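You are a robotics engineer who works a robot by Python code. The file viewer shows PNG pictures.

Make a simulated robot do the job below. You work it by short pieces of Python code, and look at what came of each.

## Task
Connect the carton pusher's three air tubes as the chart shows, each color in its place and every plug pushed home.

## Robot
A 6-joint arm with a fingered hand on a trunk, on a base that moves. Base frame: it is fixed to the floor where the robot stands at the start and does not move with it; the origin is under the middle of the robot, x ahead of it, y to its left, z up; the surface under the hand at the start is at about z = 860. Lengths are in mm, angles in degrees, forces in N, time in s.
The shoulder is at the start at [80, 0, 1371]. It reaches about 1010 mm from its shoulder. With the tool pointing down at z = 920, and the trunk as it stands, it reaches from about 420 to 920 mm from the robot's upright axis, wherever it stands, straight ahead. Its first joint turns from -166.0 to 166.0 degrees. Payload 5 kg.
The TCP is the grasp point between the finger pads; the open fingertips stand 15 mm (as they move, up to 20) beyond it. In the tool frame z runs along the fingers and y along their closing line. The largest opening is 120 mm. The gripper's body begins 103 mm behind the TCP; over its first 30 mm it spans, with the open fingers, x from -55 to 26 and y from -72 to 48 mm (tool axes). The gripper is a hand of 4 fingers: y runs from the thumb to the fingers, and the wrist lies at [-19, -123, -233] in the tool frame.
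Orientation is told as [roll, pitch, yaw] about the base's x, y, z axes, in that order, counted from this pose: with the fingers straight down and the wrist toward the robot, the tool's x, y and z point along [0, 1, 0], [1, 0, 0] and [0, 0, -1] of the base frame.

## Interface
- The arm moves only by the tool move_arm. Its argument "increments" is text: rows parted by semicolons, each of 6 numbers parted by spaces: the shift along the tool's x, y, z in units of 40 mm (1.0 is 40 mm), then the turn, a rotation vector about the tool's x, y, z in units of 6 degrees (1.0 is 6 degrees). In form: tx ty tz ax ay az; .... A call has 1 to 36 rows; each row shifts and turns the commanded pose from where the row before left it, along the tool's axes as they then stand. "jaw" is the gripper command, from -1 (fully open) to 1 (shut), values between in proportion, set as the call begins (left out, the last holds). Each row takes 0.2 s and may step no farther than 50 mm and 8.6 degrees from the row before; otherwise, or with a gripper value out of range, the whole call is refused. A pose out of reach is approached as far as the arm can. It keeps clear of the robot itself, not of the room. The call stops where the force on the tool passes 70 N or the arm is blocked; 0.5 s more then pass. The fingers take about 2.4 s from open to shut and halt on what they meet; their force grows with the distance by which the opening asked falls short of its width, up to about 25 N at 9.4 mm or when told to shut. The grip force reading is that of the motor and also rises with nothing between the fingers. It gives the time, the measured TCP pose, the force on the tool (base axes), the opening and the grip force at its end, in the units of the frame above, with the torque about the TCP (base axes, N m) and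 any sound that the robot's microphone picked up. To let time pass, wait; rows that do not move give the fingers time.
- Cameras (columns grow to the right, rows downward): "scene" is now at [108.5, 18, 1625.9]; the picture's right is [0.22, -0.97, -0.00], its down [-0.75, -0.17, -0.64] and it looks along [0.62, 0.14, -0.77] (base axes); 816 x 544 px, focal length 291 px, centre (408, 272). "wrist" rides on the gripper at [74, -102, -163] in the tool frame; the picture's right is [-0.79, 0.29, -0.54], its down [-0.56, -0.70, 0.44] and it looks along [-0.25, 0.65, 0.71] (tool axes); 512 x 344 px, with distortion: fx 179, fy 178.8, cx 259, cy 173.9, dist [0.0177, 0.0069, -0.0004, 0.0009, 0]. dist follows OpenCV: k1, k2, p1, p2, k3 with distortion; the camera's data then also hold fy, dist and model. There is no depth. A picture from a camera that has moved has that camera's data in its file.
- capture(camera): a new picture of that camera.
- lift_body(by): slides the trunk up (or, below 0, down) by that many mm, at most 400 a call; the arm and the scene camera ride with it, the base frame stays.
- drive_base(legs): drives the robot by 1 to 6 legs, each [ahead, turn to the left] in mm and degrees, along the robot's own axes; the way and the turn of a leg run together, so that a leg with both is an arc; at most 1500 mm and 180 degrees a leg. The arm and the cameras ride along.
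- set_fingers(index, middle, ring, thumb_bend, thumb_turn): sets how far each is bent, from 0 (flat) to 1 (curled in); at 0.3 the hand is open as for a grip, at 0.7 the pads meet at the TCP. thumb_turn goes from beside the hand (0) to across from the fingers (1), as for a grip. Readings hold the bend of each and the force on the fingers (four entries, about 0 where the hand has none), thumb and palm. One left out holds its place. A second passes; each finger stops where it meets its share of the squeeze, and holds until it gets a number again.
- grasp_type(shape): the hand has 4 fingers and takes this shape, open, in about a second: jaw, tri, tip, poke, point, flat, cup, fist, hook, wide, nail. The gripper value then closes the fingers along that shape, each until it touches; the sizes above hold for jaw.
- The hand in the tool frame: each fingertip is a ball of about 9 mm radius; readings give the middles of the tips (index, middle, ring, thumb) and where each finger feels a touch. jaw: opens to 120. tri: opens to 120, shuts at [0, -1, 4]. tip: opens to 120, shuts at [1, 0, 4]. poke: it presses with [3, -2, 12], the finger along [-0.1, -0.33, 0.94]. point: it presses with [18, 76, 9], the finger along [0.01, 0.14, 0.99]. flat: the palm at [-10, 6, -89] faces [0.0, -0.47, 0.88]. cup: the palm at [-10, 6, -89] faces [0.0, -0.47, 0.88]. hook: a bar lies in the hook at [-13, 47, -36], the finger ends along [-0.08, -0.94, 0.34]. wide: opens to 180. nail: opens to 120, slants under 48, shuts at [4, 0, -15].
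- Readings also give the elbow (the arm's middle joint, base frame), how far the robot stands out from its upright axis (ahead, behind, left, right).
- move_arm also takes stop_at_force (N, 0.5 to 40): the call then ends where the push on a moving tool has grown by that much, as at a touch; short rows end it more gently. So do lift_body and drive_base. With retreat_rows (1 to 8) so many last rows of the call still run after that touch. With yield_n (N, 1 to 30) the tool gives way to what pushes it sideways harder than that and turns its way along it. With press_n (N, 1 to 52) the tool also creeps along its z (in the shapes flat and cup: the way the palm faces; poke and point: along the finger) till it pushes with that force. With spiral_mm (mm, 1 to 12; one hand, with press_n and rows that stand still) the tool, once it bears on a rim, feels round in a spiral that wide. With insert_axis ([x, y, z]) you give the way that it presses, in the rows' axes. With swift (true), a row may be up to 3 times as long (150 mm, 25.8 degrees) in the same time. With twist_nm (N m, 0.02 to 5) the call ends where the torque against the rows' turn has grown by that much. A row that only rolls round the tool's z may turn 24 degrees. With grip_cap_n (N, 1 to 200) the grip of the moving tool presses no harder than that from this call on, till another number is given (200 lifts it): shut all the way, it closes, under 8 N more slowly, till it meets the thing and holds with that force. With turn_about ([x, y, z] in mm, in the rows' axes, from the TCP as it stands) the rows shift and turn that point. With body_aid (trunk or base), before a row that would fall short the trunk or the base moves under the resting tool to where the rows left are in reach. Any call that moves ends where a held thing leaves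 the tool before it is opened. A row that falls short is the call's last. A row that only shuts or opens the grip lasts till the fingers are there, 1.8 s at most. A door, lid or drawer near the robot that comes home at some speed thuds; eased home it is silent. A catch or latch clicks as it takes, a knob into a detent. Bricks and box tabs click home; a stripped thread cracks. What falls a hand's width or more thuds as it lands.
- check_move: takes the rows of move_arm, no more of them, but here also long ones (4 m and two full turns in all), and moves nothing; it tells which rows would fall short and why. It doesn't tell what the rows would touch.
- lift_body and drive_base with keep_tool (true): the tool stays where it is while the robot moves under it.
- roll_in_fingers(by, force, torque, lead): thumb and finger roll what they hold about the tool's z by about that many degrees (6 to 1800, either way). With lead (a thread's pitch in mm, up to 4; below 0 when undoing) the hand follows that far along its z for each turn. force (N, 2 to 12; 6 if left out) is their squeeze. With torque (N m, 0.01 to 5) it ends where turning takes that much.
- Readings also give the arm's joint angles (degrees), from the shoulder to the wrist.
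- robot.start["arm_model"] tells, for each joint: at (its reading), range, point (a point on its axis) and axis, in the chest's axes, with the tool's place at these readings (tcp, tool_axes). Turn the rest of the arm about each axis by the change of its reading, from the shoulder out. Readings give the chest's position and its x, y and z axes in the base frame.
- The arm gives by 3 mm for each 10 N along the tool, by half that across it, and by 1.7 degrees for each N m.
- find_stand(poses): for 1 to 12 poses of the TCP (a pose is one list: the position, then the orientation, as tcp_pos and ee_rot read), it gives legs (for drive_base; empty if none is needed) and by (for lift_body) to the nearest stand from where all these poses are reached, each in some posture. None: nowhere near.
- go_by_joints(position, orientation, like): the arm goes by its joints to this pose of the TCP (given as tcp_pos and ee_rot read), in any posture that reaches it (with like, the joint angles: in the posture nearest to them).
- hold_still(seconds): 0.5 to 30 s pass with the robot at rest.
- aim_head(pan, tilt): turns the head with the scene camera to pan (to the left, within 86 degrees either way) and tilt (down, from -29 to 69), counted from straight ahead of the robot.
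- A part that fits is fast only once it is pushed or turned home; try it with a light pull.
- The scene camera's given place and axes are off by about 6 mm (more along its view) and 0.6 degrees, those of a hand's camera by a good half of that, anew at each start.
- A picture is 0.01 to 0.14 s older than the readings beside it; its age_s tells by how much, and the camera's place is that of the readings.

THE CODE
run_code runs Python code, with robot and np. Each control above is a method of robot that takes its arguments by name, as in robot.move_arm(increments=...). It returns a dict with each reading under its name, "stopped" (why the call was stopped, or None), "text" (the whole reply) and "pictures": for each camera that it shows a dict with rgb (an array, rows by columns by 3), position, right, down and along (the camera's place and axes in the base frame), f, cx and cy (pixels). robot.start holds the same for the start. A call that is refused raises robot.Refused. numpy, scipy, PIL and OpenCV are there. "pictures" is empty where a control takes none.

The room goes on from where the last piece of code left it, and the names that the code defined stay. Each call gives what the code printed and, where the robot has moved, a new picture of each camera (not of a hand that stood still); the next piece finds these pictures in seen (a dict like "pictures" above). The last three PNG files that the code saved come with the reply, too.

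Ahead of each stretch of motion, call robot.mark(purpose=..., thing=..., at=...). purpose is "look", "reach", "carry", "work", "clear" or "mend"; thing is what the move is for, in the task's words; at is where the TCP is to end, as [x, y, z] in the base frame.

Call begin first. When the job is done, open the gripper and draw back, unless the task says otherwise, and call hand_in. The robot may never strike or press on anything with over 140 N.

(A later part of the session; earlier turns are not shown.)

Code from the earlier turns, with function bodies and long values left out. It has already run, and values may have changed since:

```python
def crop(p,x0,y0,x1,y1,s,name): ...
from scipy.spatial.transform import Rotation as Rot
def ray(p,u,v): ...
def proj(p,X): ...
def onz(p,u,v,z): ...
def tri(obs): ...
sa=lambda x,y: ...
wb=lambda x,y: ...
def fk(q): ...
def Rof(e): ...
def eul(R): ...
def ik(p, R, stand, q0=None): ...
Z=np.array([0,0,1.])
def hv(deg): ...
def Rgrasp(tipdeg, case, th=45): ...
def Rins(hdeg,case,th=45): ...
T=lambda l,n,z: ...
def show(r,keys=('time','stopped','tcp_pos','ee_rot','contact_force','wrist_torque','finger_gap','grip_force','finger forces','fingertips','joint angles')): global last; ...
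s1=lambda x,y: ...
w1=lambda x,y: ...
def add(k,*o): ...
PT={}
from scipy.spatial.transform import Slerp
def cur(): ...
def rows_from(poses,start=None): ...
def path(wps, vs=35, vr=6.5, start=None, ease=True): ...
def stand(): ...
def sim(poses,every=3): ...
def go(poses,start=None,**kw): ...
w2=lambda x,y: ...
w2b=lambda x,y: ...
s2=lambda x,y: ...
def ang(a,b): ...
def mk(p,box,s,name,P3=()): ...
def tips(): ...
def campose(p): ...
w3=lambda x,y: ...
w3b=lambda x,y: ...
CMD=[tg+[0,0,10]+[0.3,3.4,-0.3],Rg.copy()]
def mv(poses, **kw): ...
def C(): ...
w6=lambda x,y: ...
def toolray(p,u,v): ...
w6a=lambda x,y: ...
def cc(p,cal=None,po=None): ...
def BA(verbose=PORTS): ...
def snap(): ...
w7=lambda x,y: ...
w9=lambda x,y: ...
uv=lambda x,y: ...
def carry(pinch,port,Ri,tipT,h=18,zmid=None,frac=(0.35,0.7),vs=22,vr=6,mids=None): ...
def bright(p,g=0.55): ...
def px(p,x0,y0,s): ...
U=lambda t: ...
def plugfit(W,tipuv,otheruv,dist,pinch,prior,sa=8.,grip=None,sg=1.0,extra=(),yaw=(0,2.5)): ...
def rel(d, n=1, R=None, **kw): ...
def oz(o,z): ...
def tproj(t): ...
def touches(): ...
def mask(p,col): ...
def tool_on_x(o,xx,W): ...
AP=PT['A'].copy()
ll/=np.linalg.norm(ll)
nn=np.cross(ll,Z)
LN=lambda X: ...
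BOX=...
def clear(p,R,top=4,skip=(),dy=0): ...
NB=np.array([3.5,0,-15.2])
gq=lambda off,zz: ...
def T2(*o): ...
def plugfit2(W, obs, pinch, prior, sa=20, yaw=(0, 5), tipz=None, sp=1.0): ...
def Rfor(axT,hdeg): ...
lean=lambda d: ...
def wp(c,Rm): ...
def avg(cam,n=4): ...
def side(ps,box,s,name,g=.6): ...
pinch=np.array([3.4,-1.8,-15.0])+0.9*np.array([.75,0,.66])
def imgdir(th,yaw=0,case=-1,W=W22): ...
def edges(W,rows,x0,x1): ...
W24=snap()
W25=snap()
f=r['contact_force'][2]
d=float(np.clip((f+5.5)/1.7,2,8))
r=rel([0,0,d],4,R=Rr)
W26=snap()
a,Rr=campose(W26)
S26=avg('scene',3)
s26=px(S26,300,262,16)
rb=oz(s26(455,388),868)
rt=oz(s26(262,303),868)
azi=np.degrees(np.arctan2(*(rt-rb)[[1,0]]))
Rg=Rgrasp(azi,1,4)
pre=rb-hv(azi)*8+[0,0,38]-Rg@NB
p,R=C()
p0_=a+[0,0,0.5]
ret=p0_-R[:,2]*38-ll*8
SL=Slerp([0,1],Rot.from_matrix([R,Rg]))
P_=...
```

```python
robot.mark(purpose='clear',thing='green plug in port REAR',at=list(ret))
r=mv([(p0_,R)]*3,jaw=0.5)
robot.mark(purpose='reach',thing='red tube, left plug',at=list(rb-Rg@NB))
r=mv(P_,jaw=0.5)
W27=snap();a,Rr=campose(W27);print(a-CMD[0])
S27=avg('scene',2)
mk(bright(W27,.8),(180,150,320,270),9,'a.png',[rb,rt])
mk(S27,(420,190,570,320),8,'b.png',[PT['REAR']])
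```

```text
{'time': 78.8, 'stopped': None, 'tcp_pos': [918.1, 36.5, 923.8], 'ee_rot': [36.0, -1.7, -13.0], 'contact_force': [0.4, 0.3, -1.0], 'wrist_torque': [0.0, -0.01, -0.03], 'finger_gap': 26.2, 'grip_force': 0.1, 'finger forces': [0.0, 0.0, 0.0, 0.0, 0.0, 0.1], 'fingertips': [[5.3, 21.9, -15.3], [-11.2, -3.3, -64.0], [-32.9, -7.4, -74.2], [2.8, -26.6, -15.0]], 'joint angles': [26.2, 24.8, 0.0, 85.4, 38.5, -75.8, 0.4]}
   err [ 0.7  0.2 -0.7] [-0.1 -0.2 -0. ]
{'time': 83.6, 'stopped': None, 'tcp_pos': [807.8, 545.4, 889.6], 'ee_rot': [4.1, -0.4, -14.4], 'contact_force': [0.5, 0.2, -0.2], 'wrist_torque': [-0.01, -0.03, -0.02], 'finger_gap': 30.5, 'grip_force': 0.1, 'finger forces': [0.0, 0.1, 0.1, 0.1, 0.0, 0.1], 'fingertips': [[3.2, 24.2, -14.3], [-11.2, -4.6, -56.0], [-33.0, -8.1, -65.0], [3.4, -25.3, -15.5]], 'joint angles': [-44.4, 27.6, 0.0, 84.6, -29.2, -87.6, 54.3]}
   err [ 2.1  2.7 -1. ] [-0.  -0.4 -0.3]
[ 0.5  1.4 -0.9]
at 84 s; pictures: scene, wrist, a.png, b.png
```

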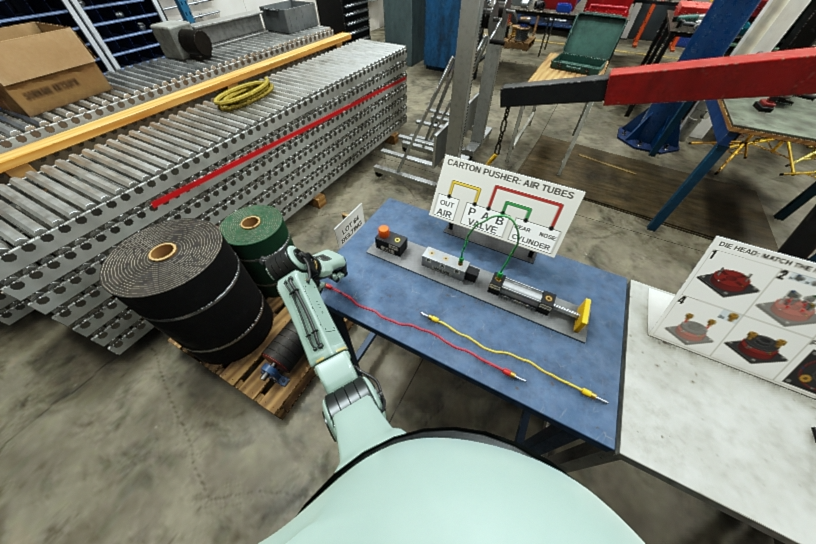

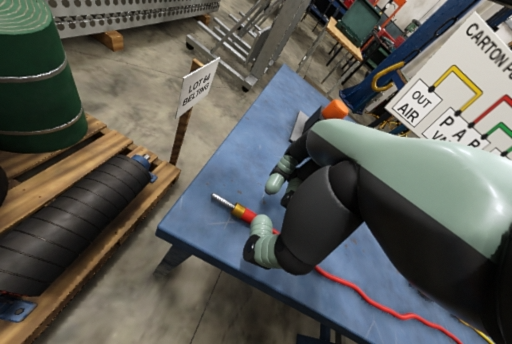

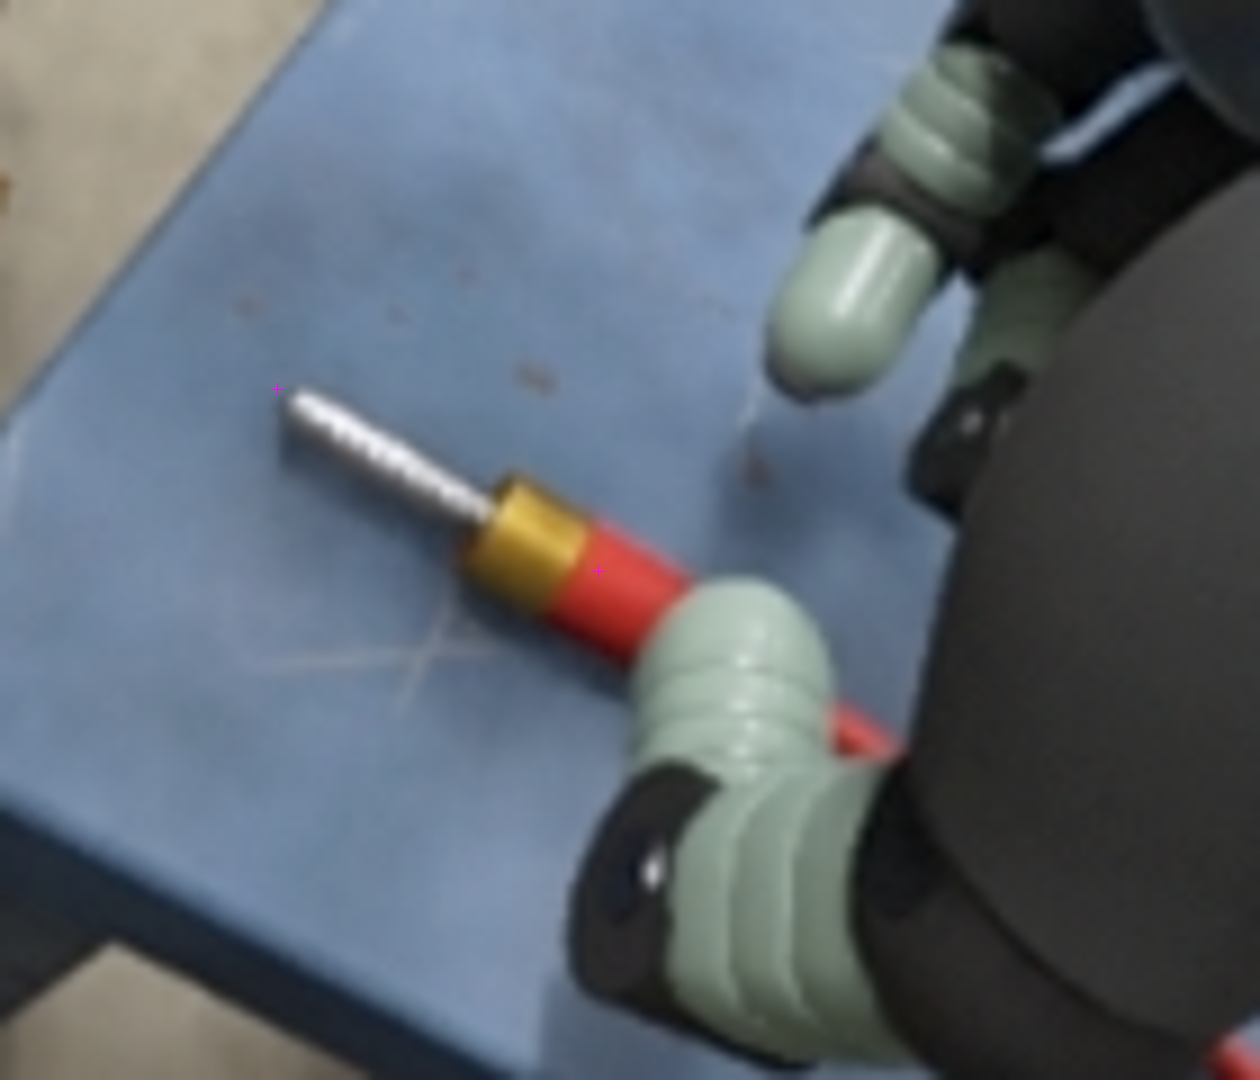

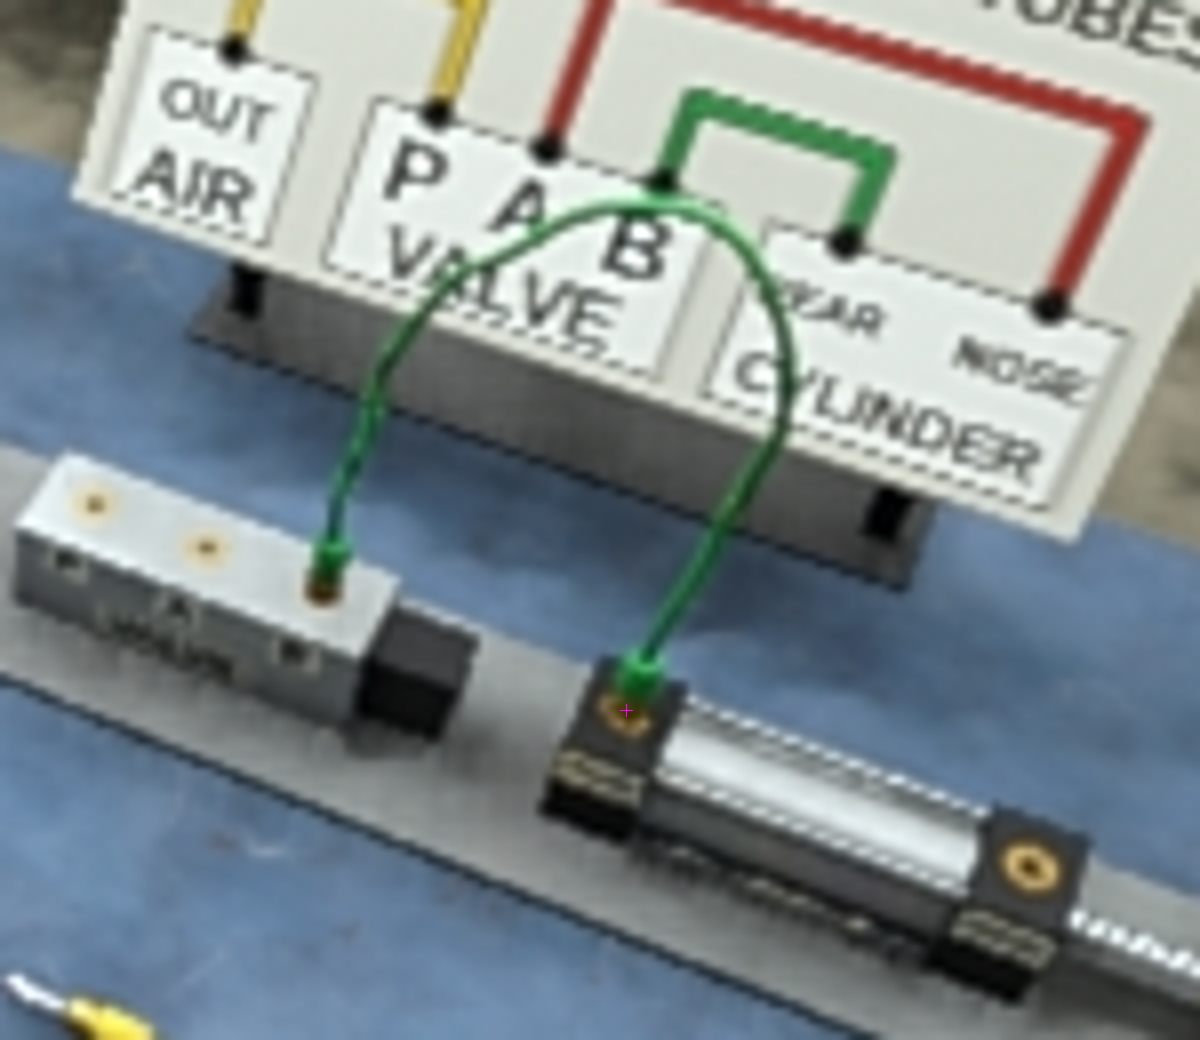

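```python
w27=px(W27,180,150,9);ZP=868
pp=[oz(w27(x,y),ZP) for x,y in [(283,397),(490,522),(562,566)]]
print(pp,[np.linalg.norm(q-pp[0]) for q in pp])
azi=np.degrees(np.arctan2(*(pp[0]-pp[2])[[1,0]]));print(azi)
def pickL(bc,azi,th,jaw=0.5):
    Rg=Rgrasp(azi,1,th);gc=bc.copy();gc[2]=870
    tg=gc-Rg@(NB+[0,-1.5,0])
    robot.mark(purpose='reach',thing=THING,at=list(tg))
    mv(path([(tg+[0,0,17],Rg),(tg+[0,0,3.5],Rg)],start=C(),vs=10,vr=5),jaw=jaw)
    p,R=C()
    mv([(p,R)]*5,press_n=3,insert_axis=list(R.T@-Z));print(touches())
THING='red tube, left plug'
bc=pp[2]-hv(azi)*8.5-(a-CMD[0])*[1,1,0]
pickL(bc,azi,4)
W28=snap();a,Rr=campose(W28);CMD[0]=a-[0,0,1.5];print(a+Rr@NB)
mk(bright(W28,.8),(200,160,330,280),9,'a.png',tips())
```

```text
[array([819.1, 598.5, 868. ]), array([810.7, 568.8, 868. ]), array([807.6, 558. , 868. ])] [np.float64(0.0), np.float64(30.89636456967293), np.float64(42.08036205422496)]
74.0473288173536
{'time': 85.1, 'stopped': None, 'tcp_pos': [807.7, 547.2, 857.7], 'ee_rot': [3.9, -0.1, -15.9], 'contact_force': [0.3, 0.0, -0.2], 'wrist_torque': [-0.03, -0.02, 0.02], 'finger_gap': 30.5, 'grip_force': 0.1, 'finger forces': [0.1, 0.0, 0.0, 0.0, 0.1, 0.0], 'fingertips': [[3.2, 24.2, -14.3], [-11.2, -4.6, -56.0], [-33.0, -8.1, -65.0], [3.4, -25.3, -15.5]], 'joint angles': [-44.7, 27.2, 0.0, 79.7, -29.8, -84.1, 58.2]}
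   err [ 2.2  1.5 -0.4] [-0.1 -0.1  0.1]
{'time': 86.3, 'stopped': None, 'tcp_pos': [808.7, 547.6, 853.4], 'ee_rot': [4.1, -0.2, -15.9], 'contact_force': [0.8, -0.6, 3.2], 'wrist_torque': [0.0, -0.01, -0.02], 'finger_gap': 30.9, 'grip_force': 0.1, 'finger forces': [1.9, 0.0, 0.1, 0.0, 1.4, 0.0], 'fingertips': [[3.2, 24.2, -14.3], [-11.2, -4.6, -56.0], [-33.0, -8.1, -65.0], [2.7, -25.3, -17.0]], 'joint angles': [-44.7, 27.0, 0.0, 79.3, -29.9, -83.4, 58.5]}
   err [ 3.2  1.9 -4.7] [ 0.  -0.2  0.1]
[[7.6, 19.1, -5.1], None, None, [-1.5, -17.4, -6.8]]
[808.1 548.8 869.2]
at 86 s; pictures: scene, wrist, a.png
```

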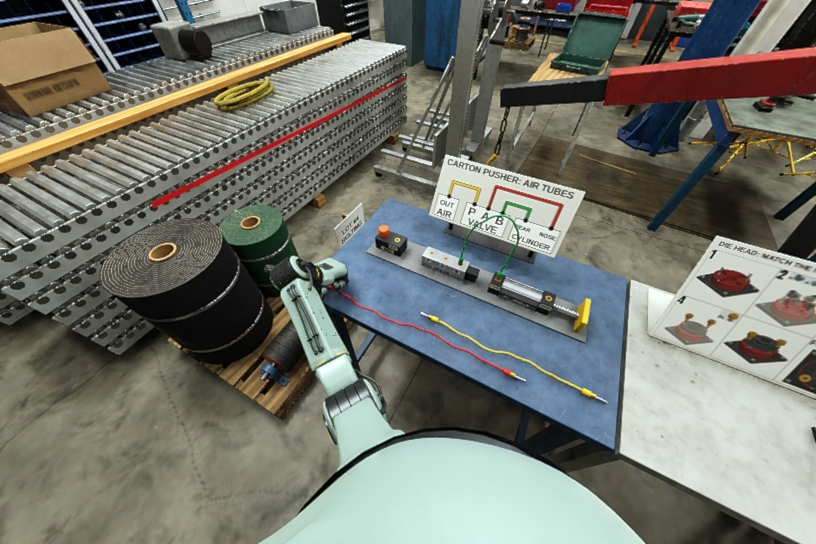

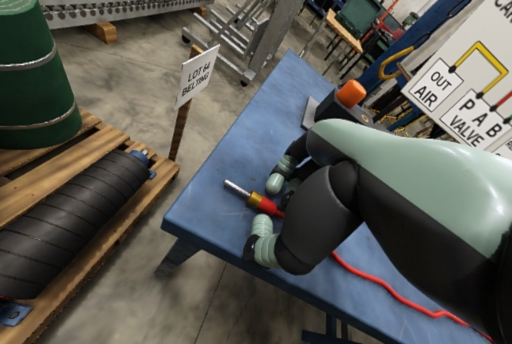

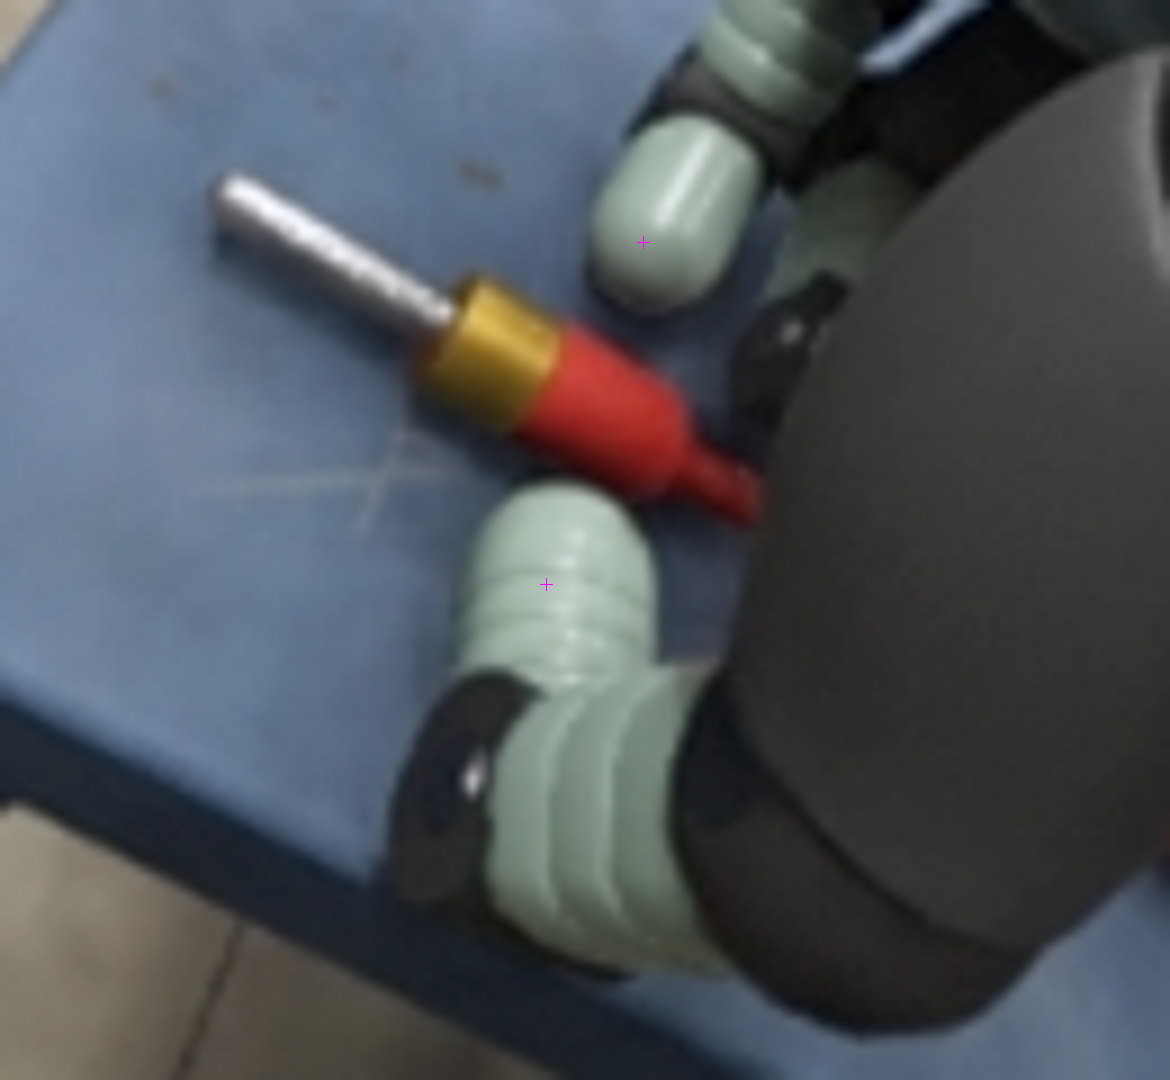

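```python
p,R=C()
r=mv([(p,R)]*6,jaw=1.0,grip_cap_n=6,press_n=3,insert_axis=list(R.T@-Z));print(touches())
robot.mark(purpose='carry',thing='red tube, left plug to port A',at=[972,187,985])
r=mv([(p+[0,0,h],R) for h in (1,2,3,4,6)],jaw=1.0,grip_cap_n=200);print(touches())
W29=snap();a,Rr=campose(W29);print(a+Rr@NB,a-CMD[0])
mk(bright(W29,.8),(200,160,330,280),9,'a.png',tips())
```

```text
{'time': 88.0, 'stopped': None, 'tcp_pos': [807.5, 545.8, 851.9], 'ee_rot': [4.0, -0.2, -15.8], 'contact_force': [0.2, 0.5, 2.2], 'wrist_torque': [-0.01, -0.01, -0.03], 'finger_gap': 11.7, 'grip_force': 6.0, 'finger forces': [5.3, 0.0, 0.0, 0.1, 4.6, 0.0], 'fingertips': [[5.1, 12.0, -15.9], [-11.1, -4.2, -61.5], [-32.8, -7.9, -70.6], [3.8, -16.7, -16.9]], 'joint angles': [-44.7, 27.0, 0.0, 79.1, -29.9, -83.4, 58.5]}
   err [ 0.1 -0.6 -0.4] [-0.1 -0.2  0.2]
[[5.0, 8.0, -12.5], None, None, [2.7, -8.5, -14.6]]
{'time': 89.5, 'stopped': None, 'tcp_pos': [806.7, 546.5, 858.9], 'ee_rot': [4.0, -0.1, -15.8], 'contact_force': [0.1, 0.7, 0.3], 'wrist_torque': [0.03, -0.01, -0.02], 'finger_gap': 7.4, 'grip_force': 25.0, 'finger forces': [20.3, 0.0, 0.0, 0.1, 20.2, 0.0], 'fingertips': [[7.0, 10.8, -14.7], [-11.3, -3.1, -69.4], [-33.6, -5.6, -78.0], [1.6, -15.1, -16.8]], 'joint angles': [-44.7, 27.2, 0.0, 80.0, -29.8, -84.3, 58.1]}
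   err [-0.7  0.1  0.6] [-0.  -0.1  0.2]
[[6.1, 5.0, -14.2], None, None, [2.6, -8.9, -14.7]]
[808.  547.1 873.9] [-0.  -1.7  0.2]
at 90 s; pictures: scene, wrist, a.png
```

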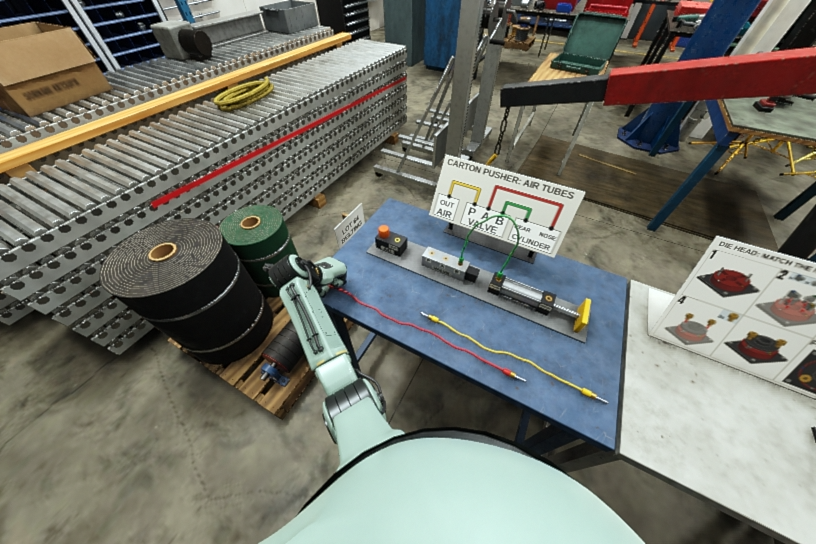

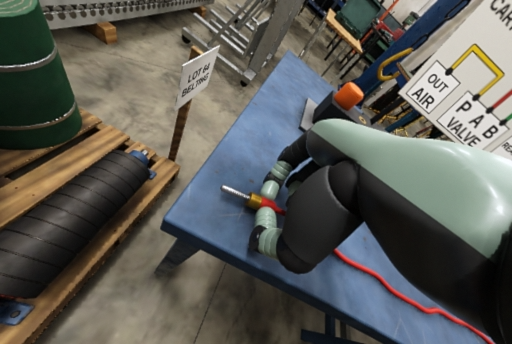

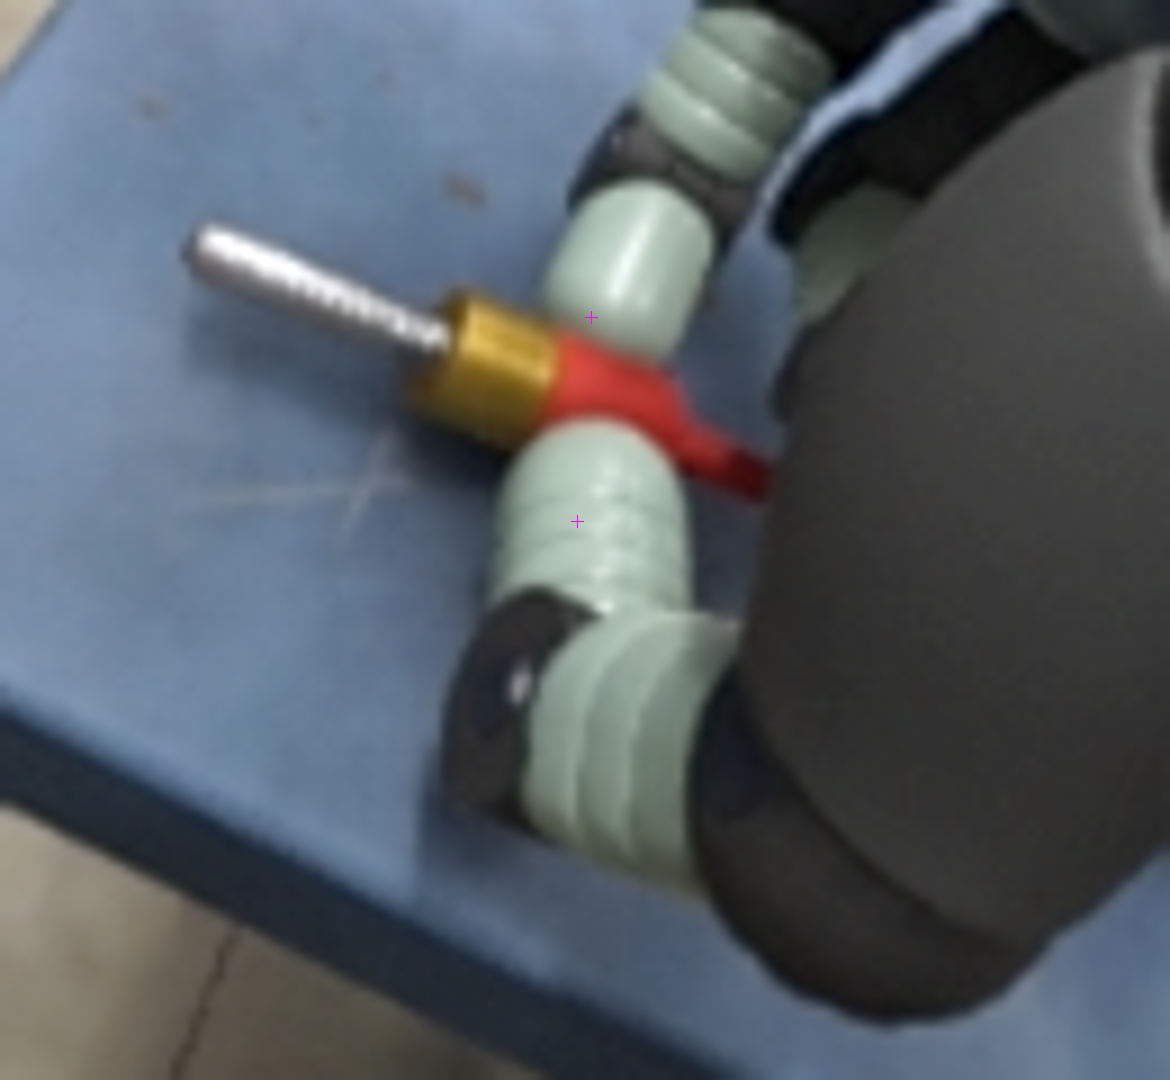

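```python
w29=px(W29,200,160,9)
def pinchnow():
    f=np.array(last['fingertips']);c=(f[0]+f[3])/2
    return c+[0,0,0.6],np.degrees(np.arctan2(f[0][0]-f[3][0]-1.5,f[0][1]-f[3][1]))
pinch,sh=pinchnow();print(pinch,sh)
obs=[(w29(187,247),0,.4),(w29(440,347),30,.5),(w29(535,385),41.5,.6)]
ax0=np.array([np.cos(np.radians(4)),0,np.sin(np.radians(4))])
for yw in (-4,-8,-12): tipT,axT=plugfit2(W29,obs,pinch,ax0,60,yaw=(yw,.5))
tipT,axT=plugfit2(W29,obs,pinch,np.array([.985,-.16,.06]),4,yaw=(-sh,4))
S29=seen['scene'];a,Rr=campose(W29)
mk(S29,(295,255,365,305),14,'a.png',[a+Rr@tipT])
```

```text
[  4.3  -2.1 -15.2] 8.563215547679105
tip [52.68 -5.46 -4.27] sd [0.42 0.76 1.44] axis [ 0.97 -0.07  0.23] theta 13.4 yaw -4.1 grip at 49.7 cost 1.06 | base tip [816.28 596.51 866.31] axis [ 0.2   0.97 -0.17]
tip [53.5  -8.76 -9.4 ] sd [0.4  0.8  1.53] axis [ 0.98 -0.14  0.13] theta 7.3 yaw -8.0 grip at 50.0 cost 0.73 | base tip [813.23 597.86 871.48] axis [ 0.13  0.99 -0.06]
tip [ 54.18 -12.35 -15.07] sd [0.38 0.86 1.62] axis [ 0.98 -0.21  0.02] theta 1.0 yaw -12.0 grip at 50.9 cost 1.65 | base tip [809.84 599.13 877.18] axis [0.06 1.   0.05]
tip [ 53.74  -9.84 -11.19] sd [0.48 1.73 2.76] axis [ 0.98 -0.16  0.09] theta 5.2 yaw -9.2 grip at 50.2 cost 0.94 | base tip [812.22 598.27 873.28] axis [ 0.11  0.99 -0.02]
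at 90 s; pictures: a.png
```

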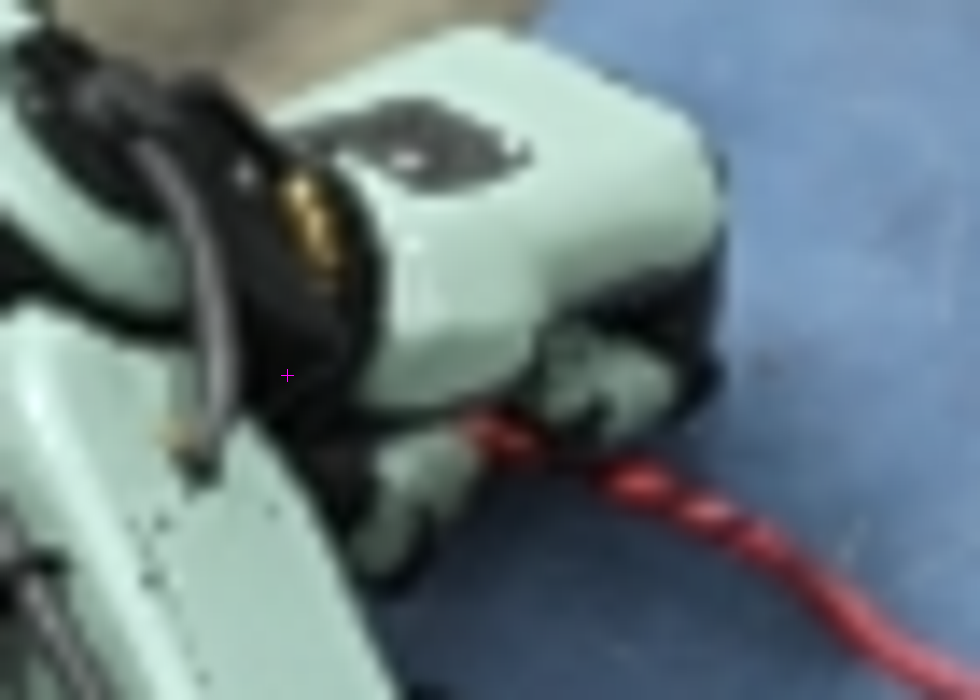

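```python
XY=lambda l,n,z:AP+l*ll+n*nn+z*Z
def RinsL(hd,th,roll):
    return Rins(hd,1,th)@Rot.from_rotvec([0,0,np.radians(roll)]).as_matrix()
for ro in (-6,6): print(ro,RinsL(-66,9,ro)@axT)
Ri=RinsL(-66,9,6);pe=PT['A']+[0,0,15]-Ri@tipT
Re=RinsL(-66,14,3);print(clear(PT['A']+[0,0,17]-Re@pinch,Re,dy=-8,top=5),clear(pe-[0,0,27],Ri,dy=-8))
p,R=C();c0=p+R@pinch;c1=pe+Ri@pinch
SL=Slerp([0,1],Rot.from_matrix([R,Ri]))
W_=[wp(c0+[3,-1,30],SL(.04).as_matrix()),wp(XY(255,-190,1000),SL(.3).as_matrix()),wp(XY(150,-85,1055),SL(.65).as_matrix()),wp(XY(35,-8,1015),SL(.95).as_matrix()),(pe,Ri)]
P_=path(W_,start=C(),vs=28,vr=6)
print(min(clear(p,R,dy=-8,skip=('table',))[0] for p,R in P_),min(clear(p,R,dy=-8)[0] for p,R in P_[2:]),len(P_));print(np.array([LN(p+R@tipT) for p,R in P_[::2]]));sim(P_,4)
```

```text
-6 [-0.3 -0.1 -1. ]
6 [-0.1  0.  -1. ]
[(4.7, 'th prox', 'valve'), (5.6, 'th tip', 'valve'), (9.3, 'idx tip', 'valve'), (9.4, 'idx mid', 'valve'), (13.6, 'idx prox', 'valve')] [(9.6, 'th prox', 'loopG'), (12.6, 'th tip', 'loopG'), (13.0, 'th prox', 'plugB'), (15.3, 'th tip', 'plugB')]
(-0.6, 'th prox', 'loopG') (-0.6, 'th prox', 'loopG') 21
[[ 341.1 -252.5  885.2]
 [ 335.2 -242.9  926.5]
 [ 314.9 -219.7  962.1]
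 [ 288.7 -192.9  984.5]
 [ 254.  -160.2 1002.2]
 [ 212.1 -124.3 1013.5]
 [ 167.5  -91.  1012. ]
 [ 119.3  -57.3  998.3]
 [  68.6  -26.5  978.1]
 [  21.1   -6.9  953.1]
 [   0.     0.   934.1]]
0 [808.5 546.  871.6] [-44.8  28.   80.7 -30.6 -86.1  56.4] 0.0 elb [ 440.   317.3 1029.8] wr [ 679.7  550.3 1102.2]
4 [838.5 509.9 965.8] [-45.   35.3  81.7 -42.1 -95.4  36.5] 0.0 elb [ 469.1  346.9 1061.2] wr [ 698.   571.1 1181. ]
8 [ 884.   439.6 1023.8] [-41.7  37.6  81.6 -53.  -93.   16.1] 0.0 elb [ 488.7  343.7 1072.2] wr [ 726.5  551.1 1204.2]
12 [ 930.3  348.  1049.1] [-35.7  34.2  83.5 -60.9 -82.2  -0.8] 0.0 elb [ 492.2  310.3 1056.4] wr [ 753.1  493.6 1180.2]
16 [ 966.7  250.3 1026.5] [-27.6  26.7  82.6 -68.8 -64.2  -8.9] 0.0 elb [ 472.2  258.8 1024.8] wr [ 769.6  410.  1100.1]
20 [973.4 186.1 986.2] [-21.3  20.8  79.8 -76.7 -51.6  -6.4] 0.0 elb [ 447.6  224.2 1004.3] wr [ 766.7  344.8 1029.1]
at 90 s; pictures: none, as the robot has not moved
```

```python
r=mv(P_)
W30=avg('wrist',2);a,Rr=campose(W30);print(a-CMD[0],a+Rr@tipT-PT['A'],touches())
mk(bright(W30),(195,150,305,240),12,'a.png',[a+Rr@tipT,PT['A']])
S30=avg('scene',2)
mk(S30,(380,190,620,420),5,'b.png')
```

```text
{'time': 94.2, 'stopped': None, 'tcp_pos': [972.0, 187.0, 987.0], 'ee_rot': [-81.3, -6.3, 23.2], 'contact_force': [0.1, -0.5, -0.1], 'wrist_torque': [-0.02, -0.02, -0.02], 'finger_gap': 7.3, 'grip_force': 25.1, 'finger forces': [21.5, 0.1, 0.1, 0.0, 21.2, 0.0], 'fingertips': [[7.0, 10.8, -14.7], [-11.0, -2.1, -69.0], [-33.1, -4.8, -77.9], [6.1, -16.1, -16.4]], 'joint angles': [-21.6, 20.5, 0.0, 80.3, -77.2, -51.7, -6.2]}
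   err [-1.4  0.9  0.8] [-0.2 -0.5  0.1]
[-2.5 -1.4  1.2] [-2.3 -1.7 16. ] [[7.1, 6.3, -14.3], None, None, [5.5, -8.8, -16.0]]
at 94 s; pictures: scene, wrist, a.png, b.png
```

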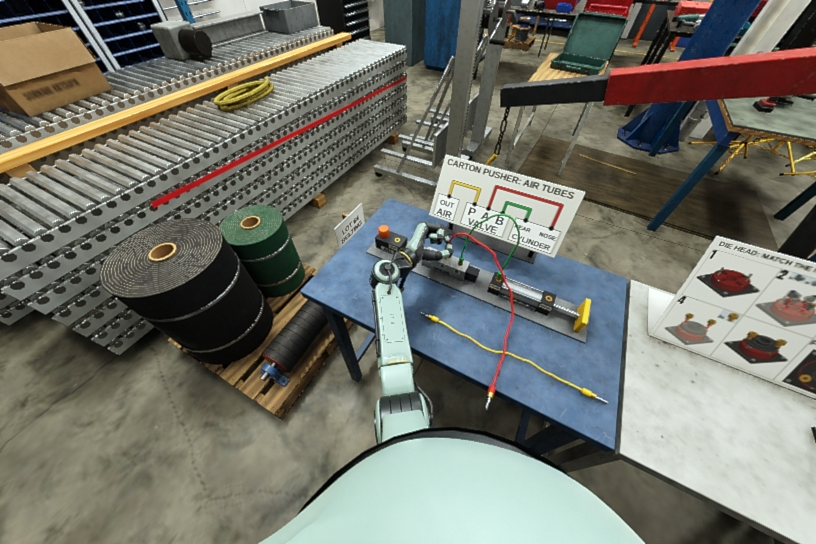

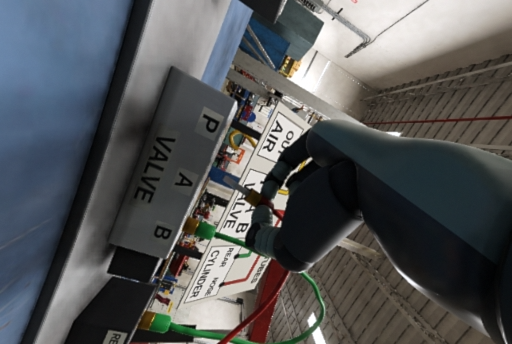

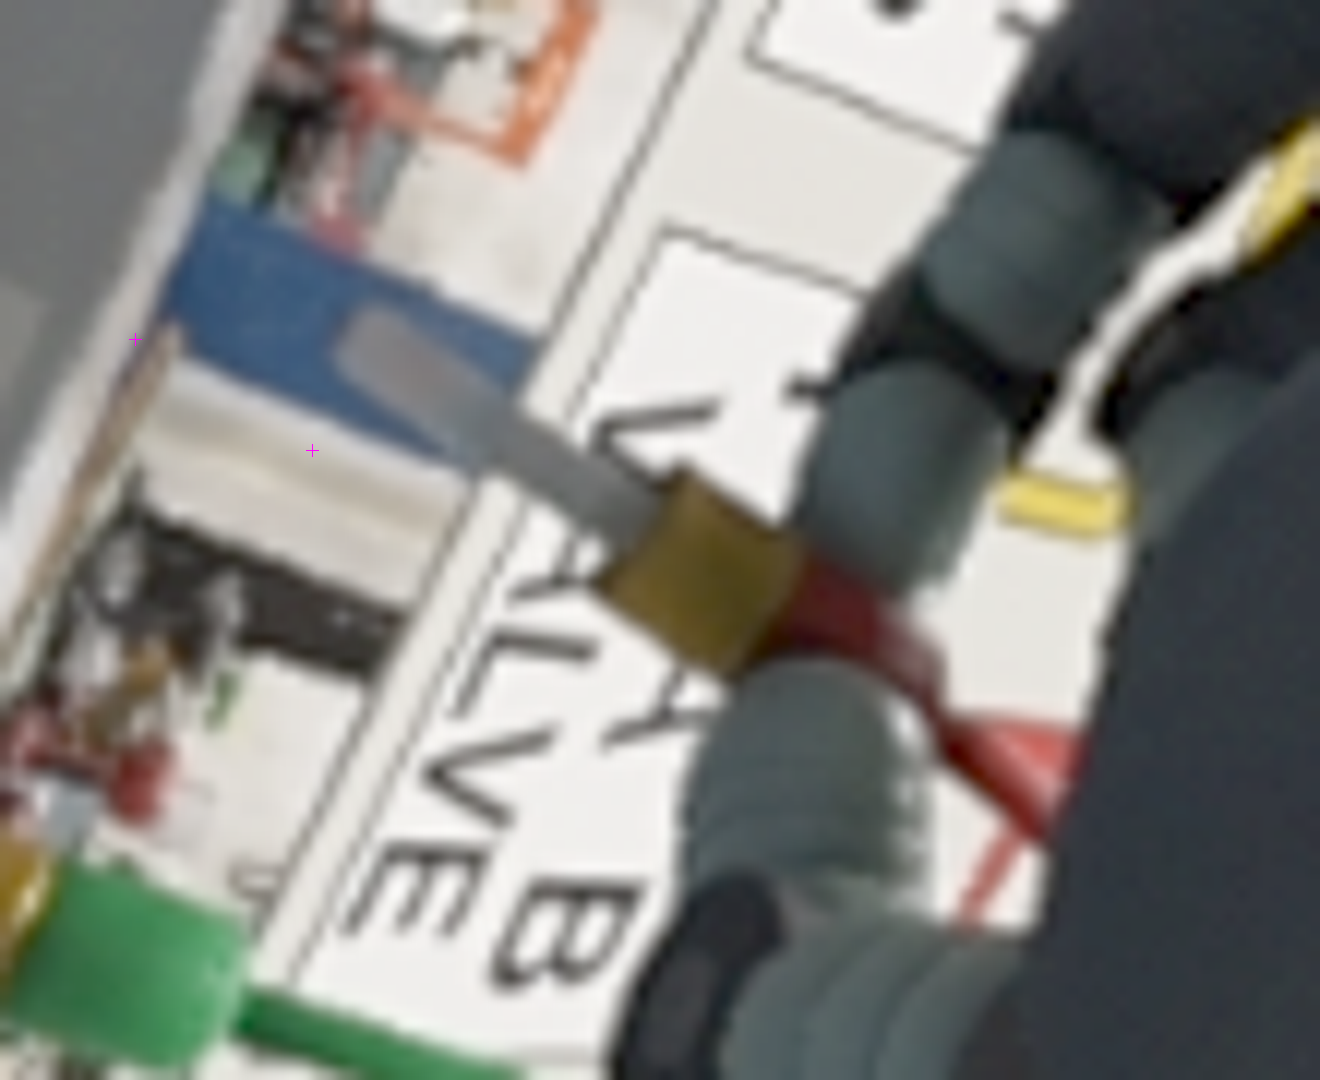

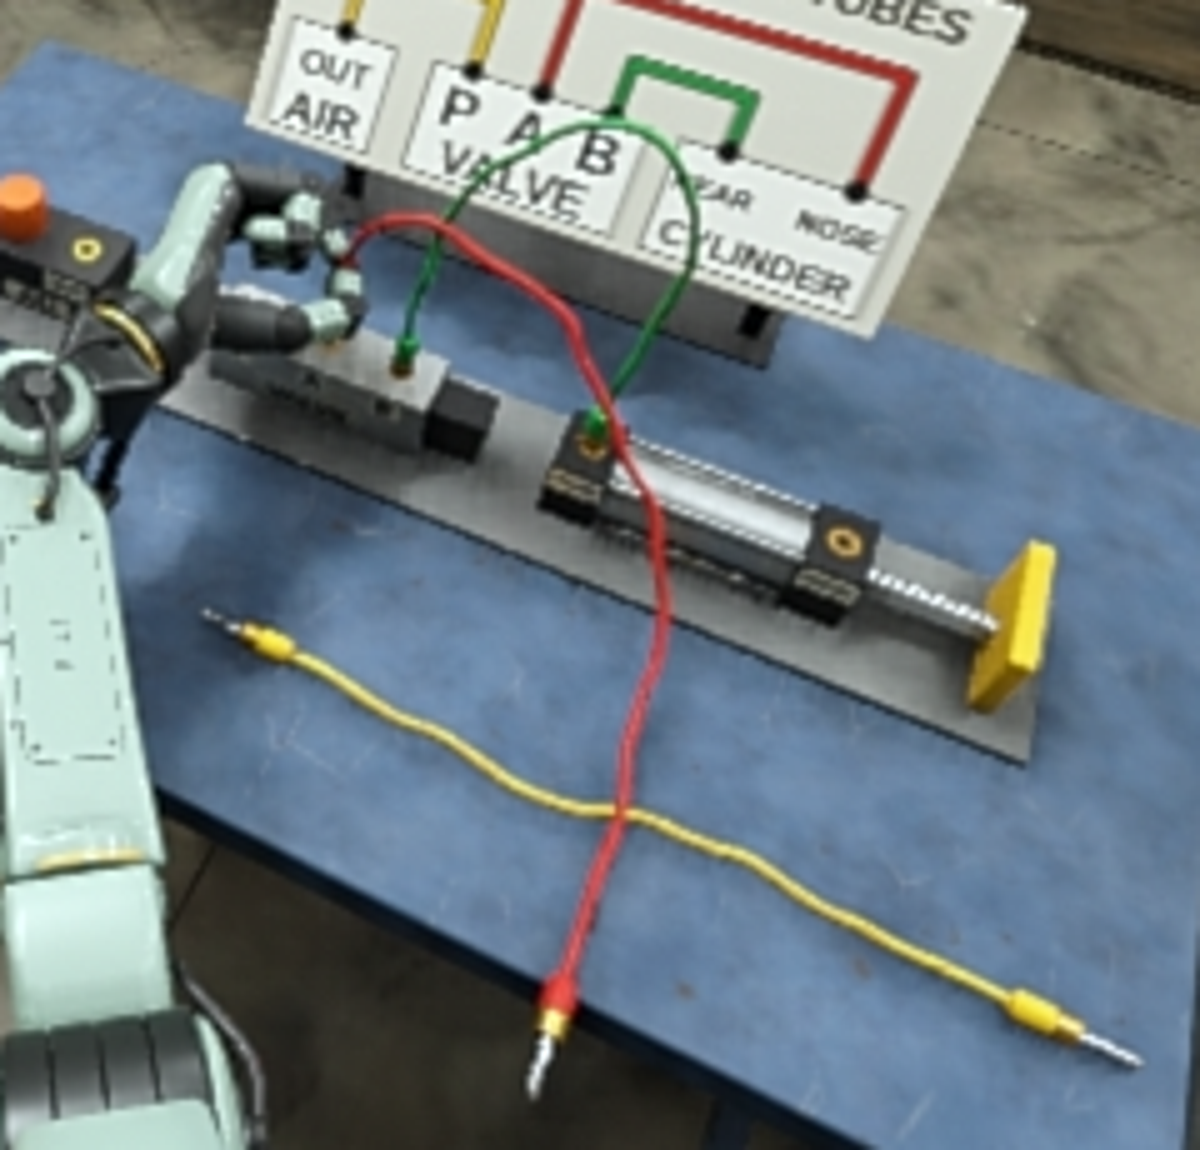

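```python
wa=px(W30,195,150,12)
pinch,sh=pinchnow();print(pinch,sh)
obs=[(wa(343,336),0,.4),(wa(640,527),30,.5),(wa(760,605),41.5,.6)]
for yw in (-3,0,3,6): t_,u_=plugfit2(W30,obs,pinch,ax0,60,yaw=(yw,.5))
tipT,axT=plugfit2(W30,obs,pinch,np.array([.998,0,.05]),5,yaw=(-sh,3))
print(PT['A'])
```

```text
[  6.5  -2.7 -14.9] -1.2777609076285765
tip [ 57.17  -4.52 -19.12] sd [0.35 0.84 1.43] axis [ 1.   -0.05 -0.07] theta -4.0 yaw -2.9 grip at 50.8 cost 2.02 | base tip [961.18 210.5  933.57] axis [-0.04  0.22 -0.97]
tip [ 56.77  -1.83 -15.29] sd [0.35 0.81 1.4 ] axis [1. 0. 0.] theta 0.3 yaw 0.0 grip at 50.2 cost 1.56 | base tip [965.17 208.03 933.68] axis [ 0.04  0.18 -0.98]
tip [ 56.28   0.74 -11.61] sd [0.37 0.78 1.37] axis [1.   0.05 0.08] theta 4.5 yaw 3.0 grip at 49.9 cost 1.25 | base tip [968.98 205.63 933.88] axis [ 0.12  0.13 -0.98]
tip [55.7   3.16 -8.21] sd [0.38 0.77 1.34] axis [0.98 0.1  0.15] theta 8.6 yaw 6.0 grip at 49.9 cost 1.27 | base tip [972.55 203.4  934.2 ] axis [ 0.19  0.08 -0.98]
tip [ 56.5   -0.37 -13.2 ] sd [0.48 1.84 2.67] axis [1.   0.03 0.05] theta 2.7 yaw 1.7 grip at 50.0 cost 1.44 | base tip [967.34 206.66 933.78] axis [ 0.08  0.15 -0.99]
[961.6 202.3 919.1]
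at 94 s; pictures: none, as the robot has not moved
```

```python
tipT=np.array([56.6,-0.9,-13.9])
Ri=RinsL(-66,6,-0.5)
off=a-CMD[0];print(off)
pe=PT['A']+[0,0,7.5]-Ri@tipT-off*.6
r=mv(path([(pe,Ri)],start=C(),vs=5,vr=2.5))
W31=avg('wrist',2);a,Rr=campose(W31);print(a-CMD[0],a+Rr@tipT-PT['A'],touches(),last['fingertips'])
mk(bright(W31),(195,150,305,240),12,'a.png',[a+Rr@tipT,PT['A'],PT['A']+[0,0,7]])
```

```text
[-2.5 -1.4  1.2]
{'time': 95.5, 'stopped': None, 'tcp_pos': [971.2, 187.0, 981.5], 'ee_rot': [-84.4, 0.3, 23.8], 'contact_force': [-0.2, 0.0, -1.0], 'wrist_torque': [0.05, -0.01, -0.01], 'finger_gap': 7.1, 'grip_force': 25.2, 'finger forces': [21.2, 0.0, 0.0, 0.0, 21.0, 0.0], 'fingertips': [[7.0, 10.8, -14.7], [-11.0, -2.1, -69.0], [-33.1, -4.8, -77.9], [5.2, -16.1, -17.2]], 'joint angles': [-21.7, 20.8, 0.0, 79.1, -75.9, -52.1, -13.5]}
   err [-1.3  1.3  0.8] [-0.3 -0.3 -0.2]
[-3.2  0.3  1.2] [-1.4  0.8  7.9] [[7.5, 4.6, -14.0], None, None, [5.0, -8.1, -15.8]] [[7.0, 10.8, -14.7], [-11.0, -2.1, -69.0], [-33.1, -4.8, -77.9], [5.2, -16.1, -17.2]]
at 96 s; pictures: scene, wrist, a.png
```

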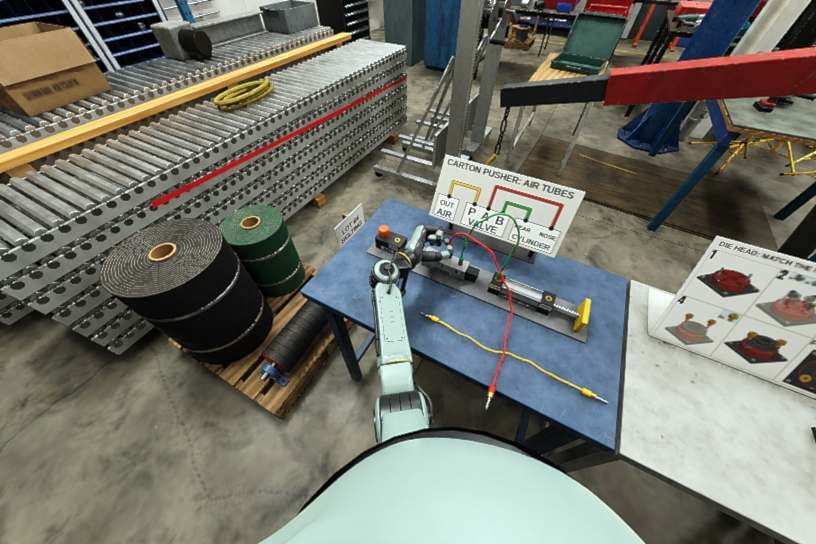

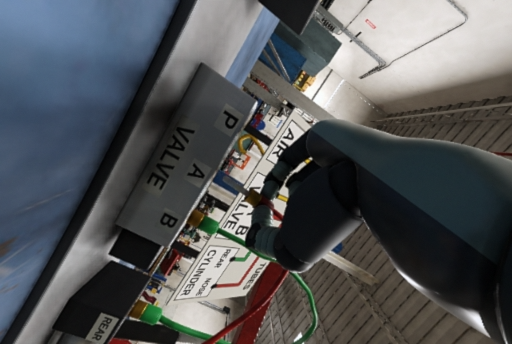

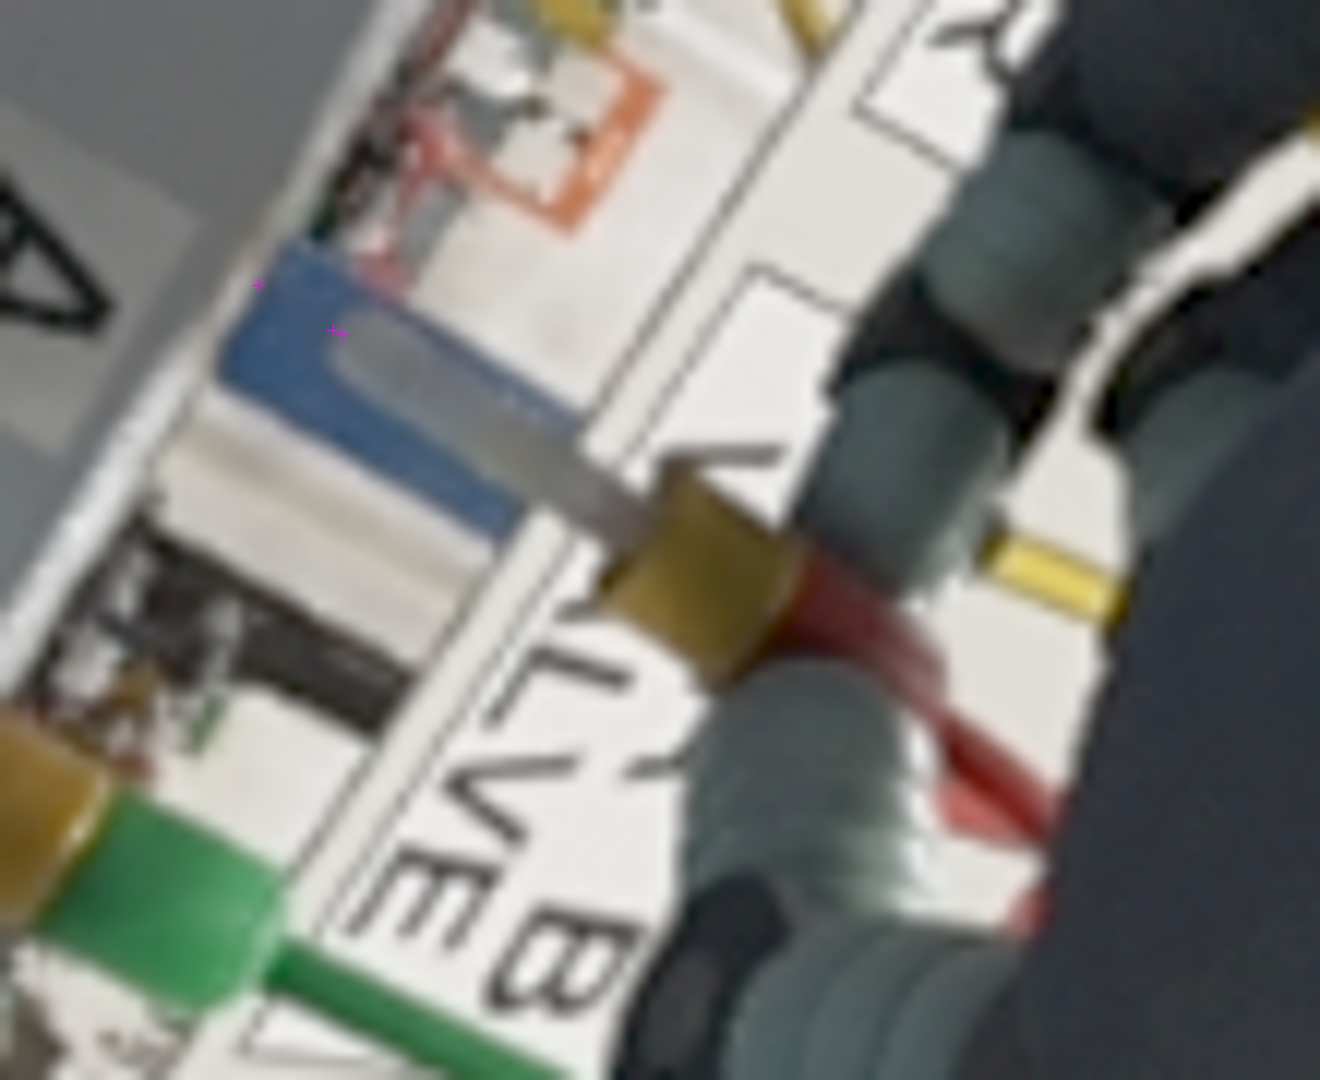

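```python
def enter(port,tipT,d,depth=13,h=8):
    p,R=C();d=np.array(d,float)
    n=int((h+depth-4)/1.5)
    P_=[(p+d*.6+[0,0,-2],R),(p+d+[0,0,-4],R)]+[(p+d+[0,0,-4-1.5*i],R) for i in range(1,n+1)]
    r=mv(P_,stop_at_force=4)
    W=snap();a,Rr=campose(W);e=a+Rr@tipT-port;print('tip-port',e)
    if e[2]>-6:
        p,R=C();r=mv([(p,R)]*4,press_n=8,spiral_mm=5,insert_axis=list(R.T@-Z))
        print([l for l in r['text'].split('\n') if 'went' in l])
        W=snap();a,Rr=campose(W);e=a+Rr@tipT-port;print('tip-port',e)
    return W
robot.mark(purpose='work',thing='red plug into port A',at=list(CMD[0]-[0,0,40]))
W32=enter(PT['A'],tipT,[1.2,-0.7,0]);a,Rr=campose(W32)
print(touches(),a+Rr@pinch-PT['A'],W32['position'])
mk(bright(W32),(195,150,305,240),12,'a.png',[a+Rr@tipT,PT['A']])
```

```text
{'time': 98.8, 'stopped': "stopped in row 13: the force on the tool changed by as much as was asked; the commanded pose now lies on the row's line, as far along as the tool got", 'tcp_pos': [970.9, 184.8, 963.6], 'ee_rot': [-84.2, 0.4, 23.8], 'contact_force': [-0.2, 1.7, 0.5], 'wrist_torque': [0.05, -0.02, 0.01], 'finger_gap': 7.1, 'grip_force': 24.8, 'finger forces': [21.8, 0.1, 0.0, 0.0, 21.7, 0.1], 'fingertips': [[7.0, 11.4, -15.0], [-11.0, -2.1, -69.0], [-33.1, -4.8, -77.9], [5.2, -16.1, -17.2]], 'joint angles': [-21.6, 20.7, 0.0, 76.3, -78.0, -51.3, -9.9]}
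   err [-2.8 -0.2  3.4] [-0.1 -0.2 -0.3]
tip-port [ 0.  -1.3 -9.1]
[[5.5, 5.6, -13.9], None, None, [5.1, -9.7, -14.8]] [ 0.4 -5.4 40.8] [808.9 298.6 908.1]
at 99 s; pictures: scene, wrist, a.png
```

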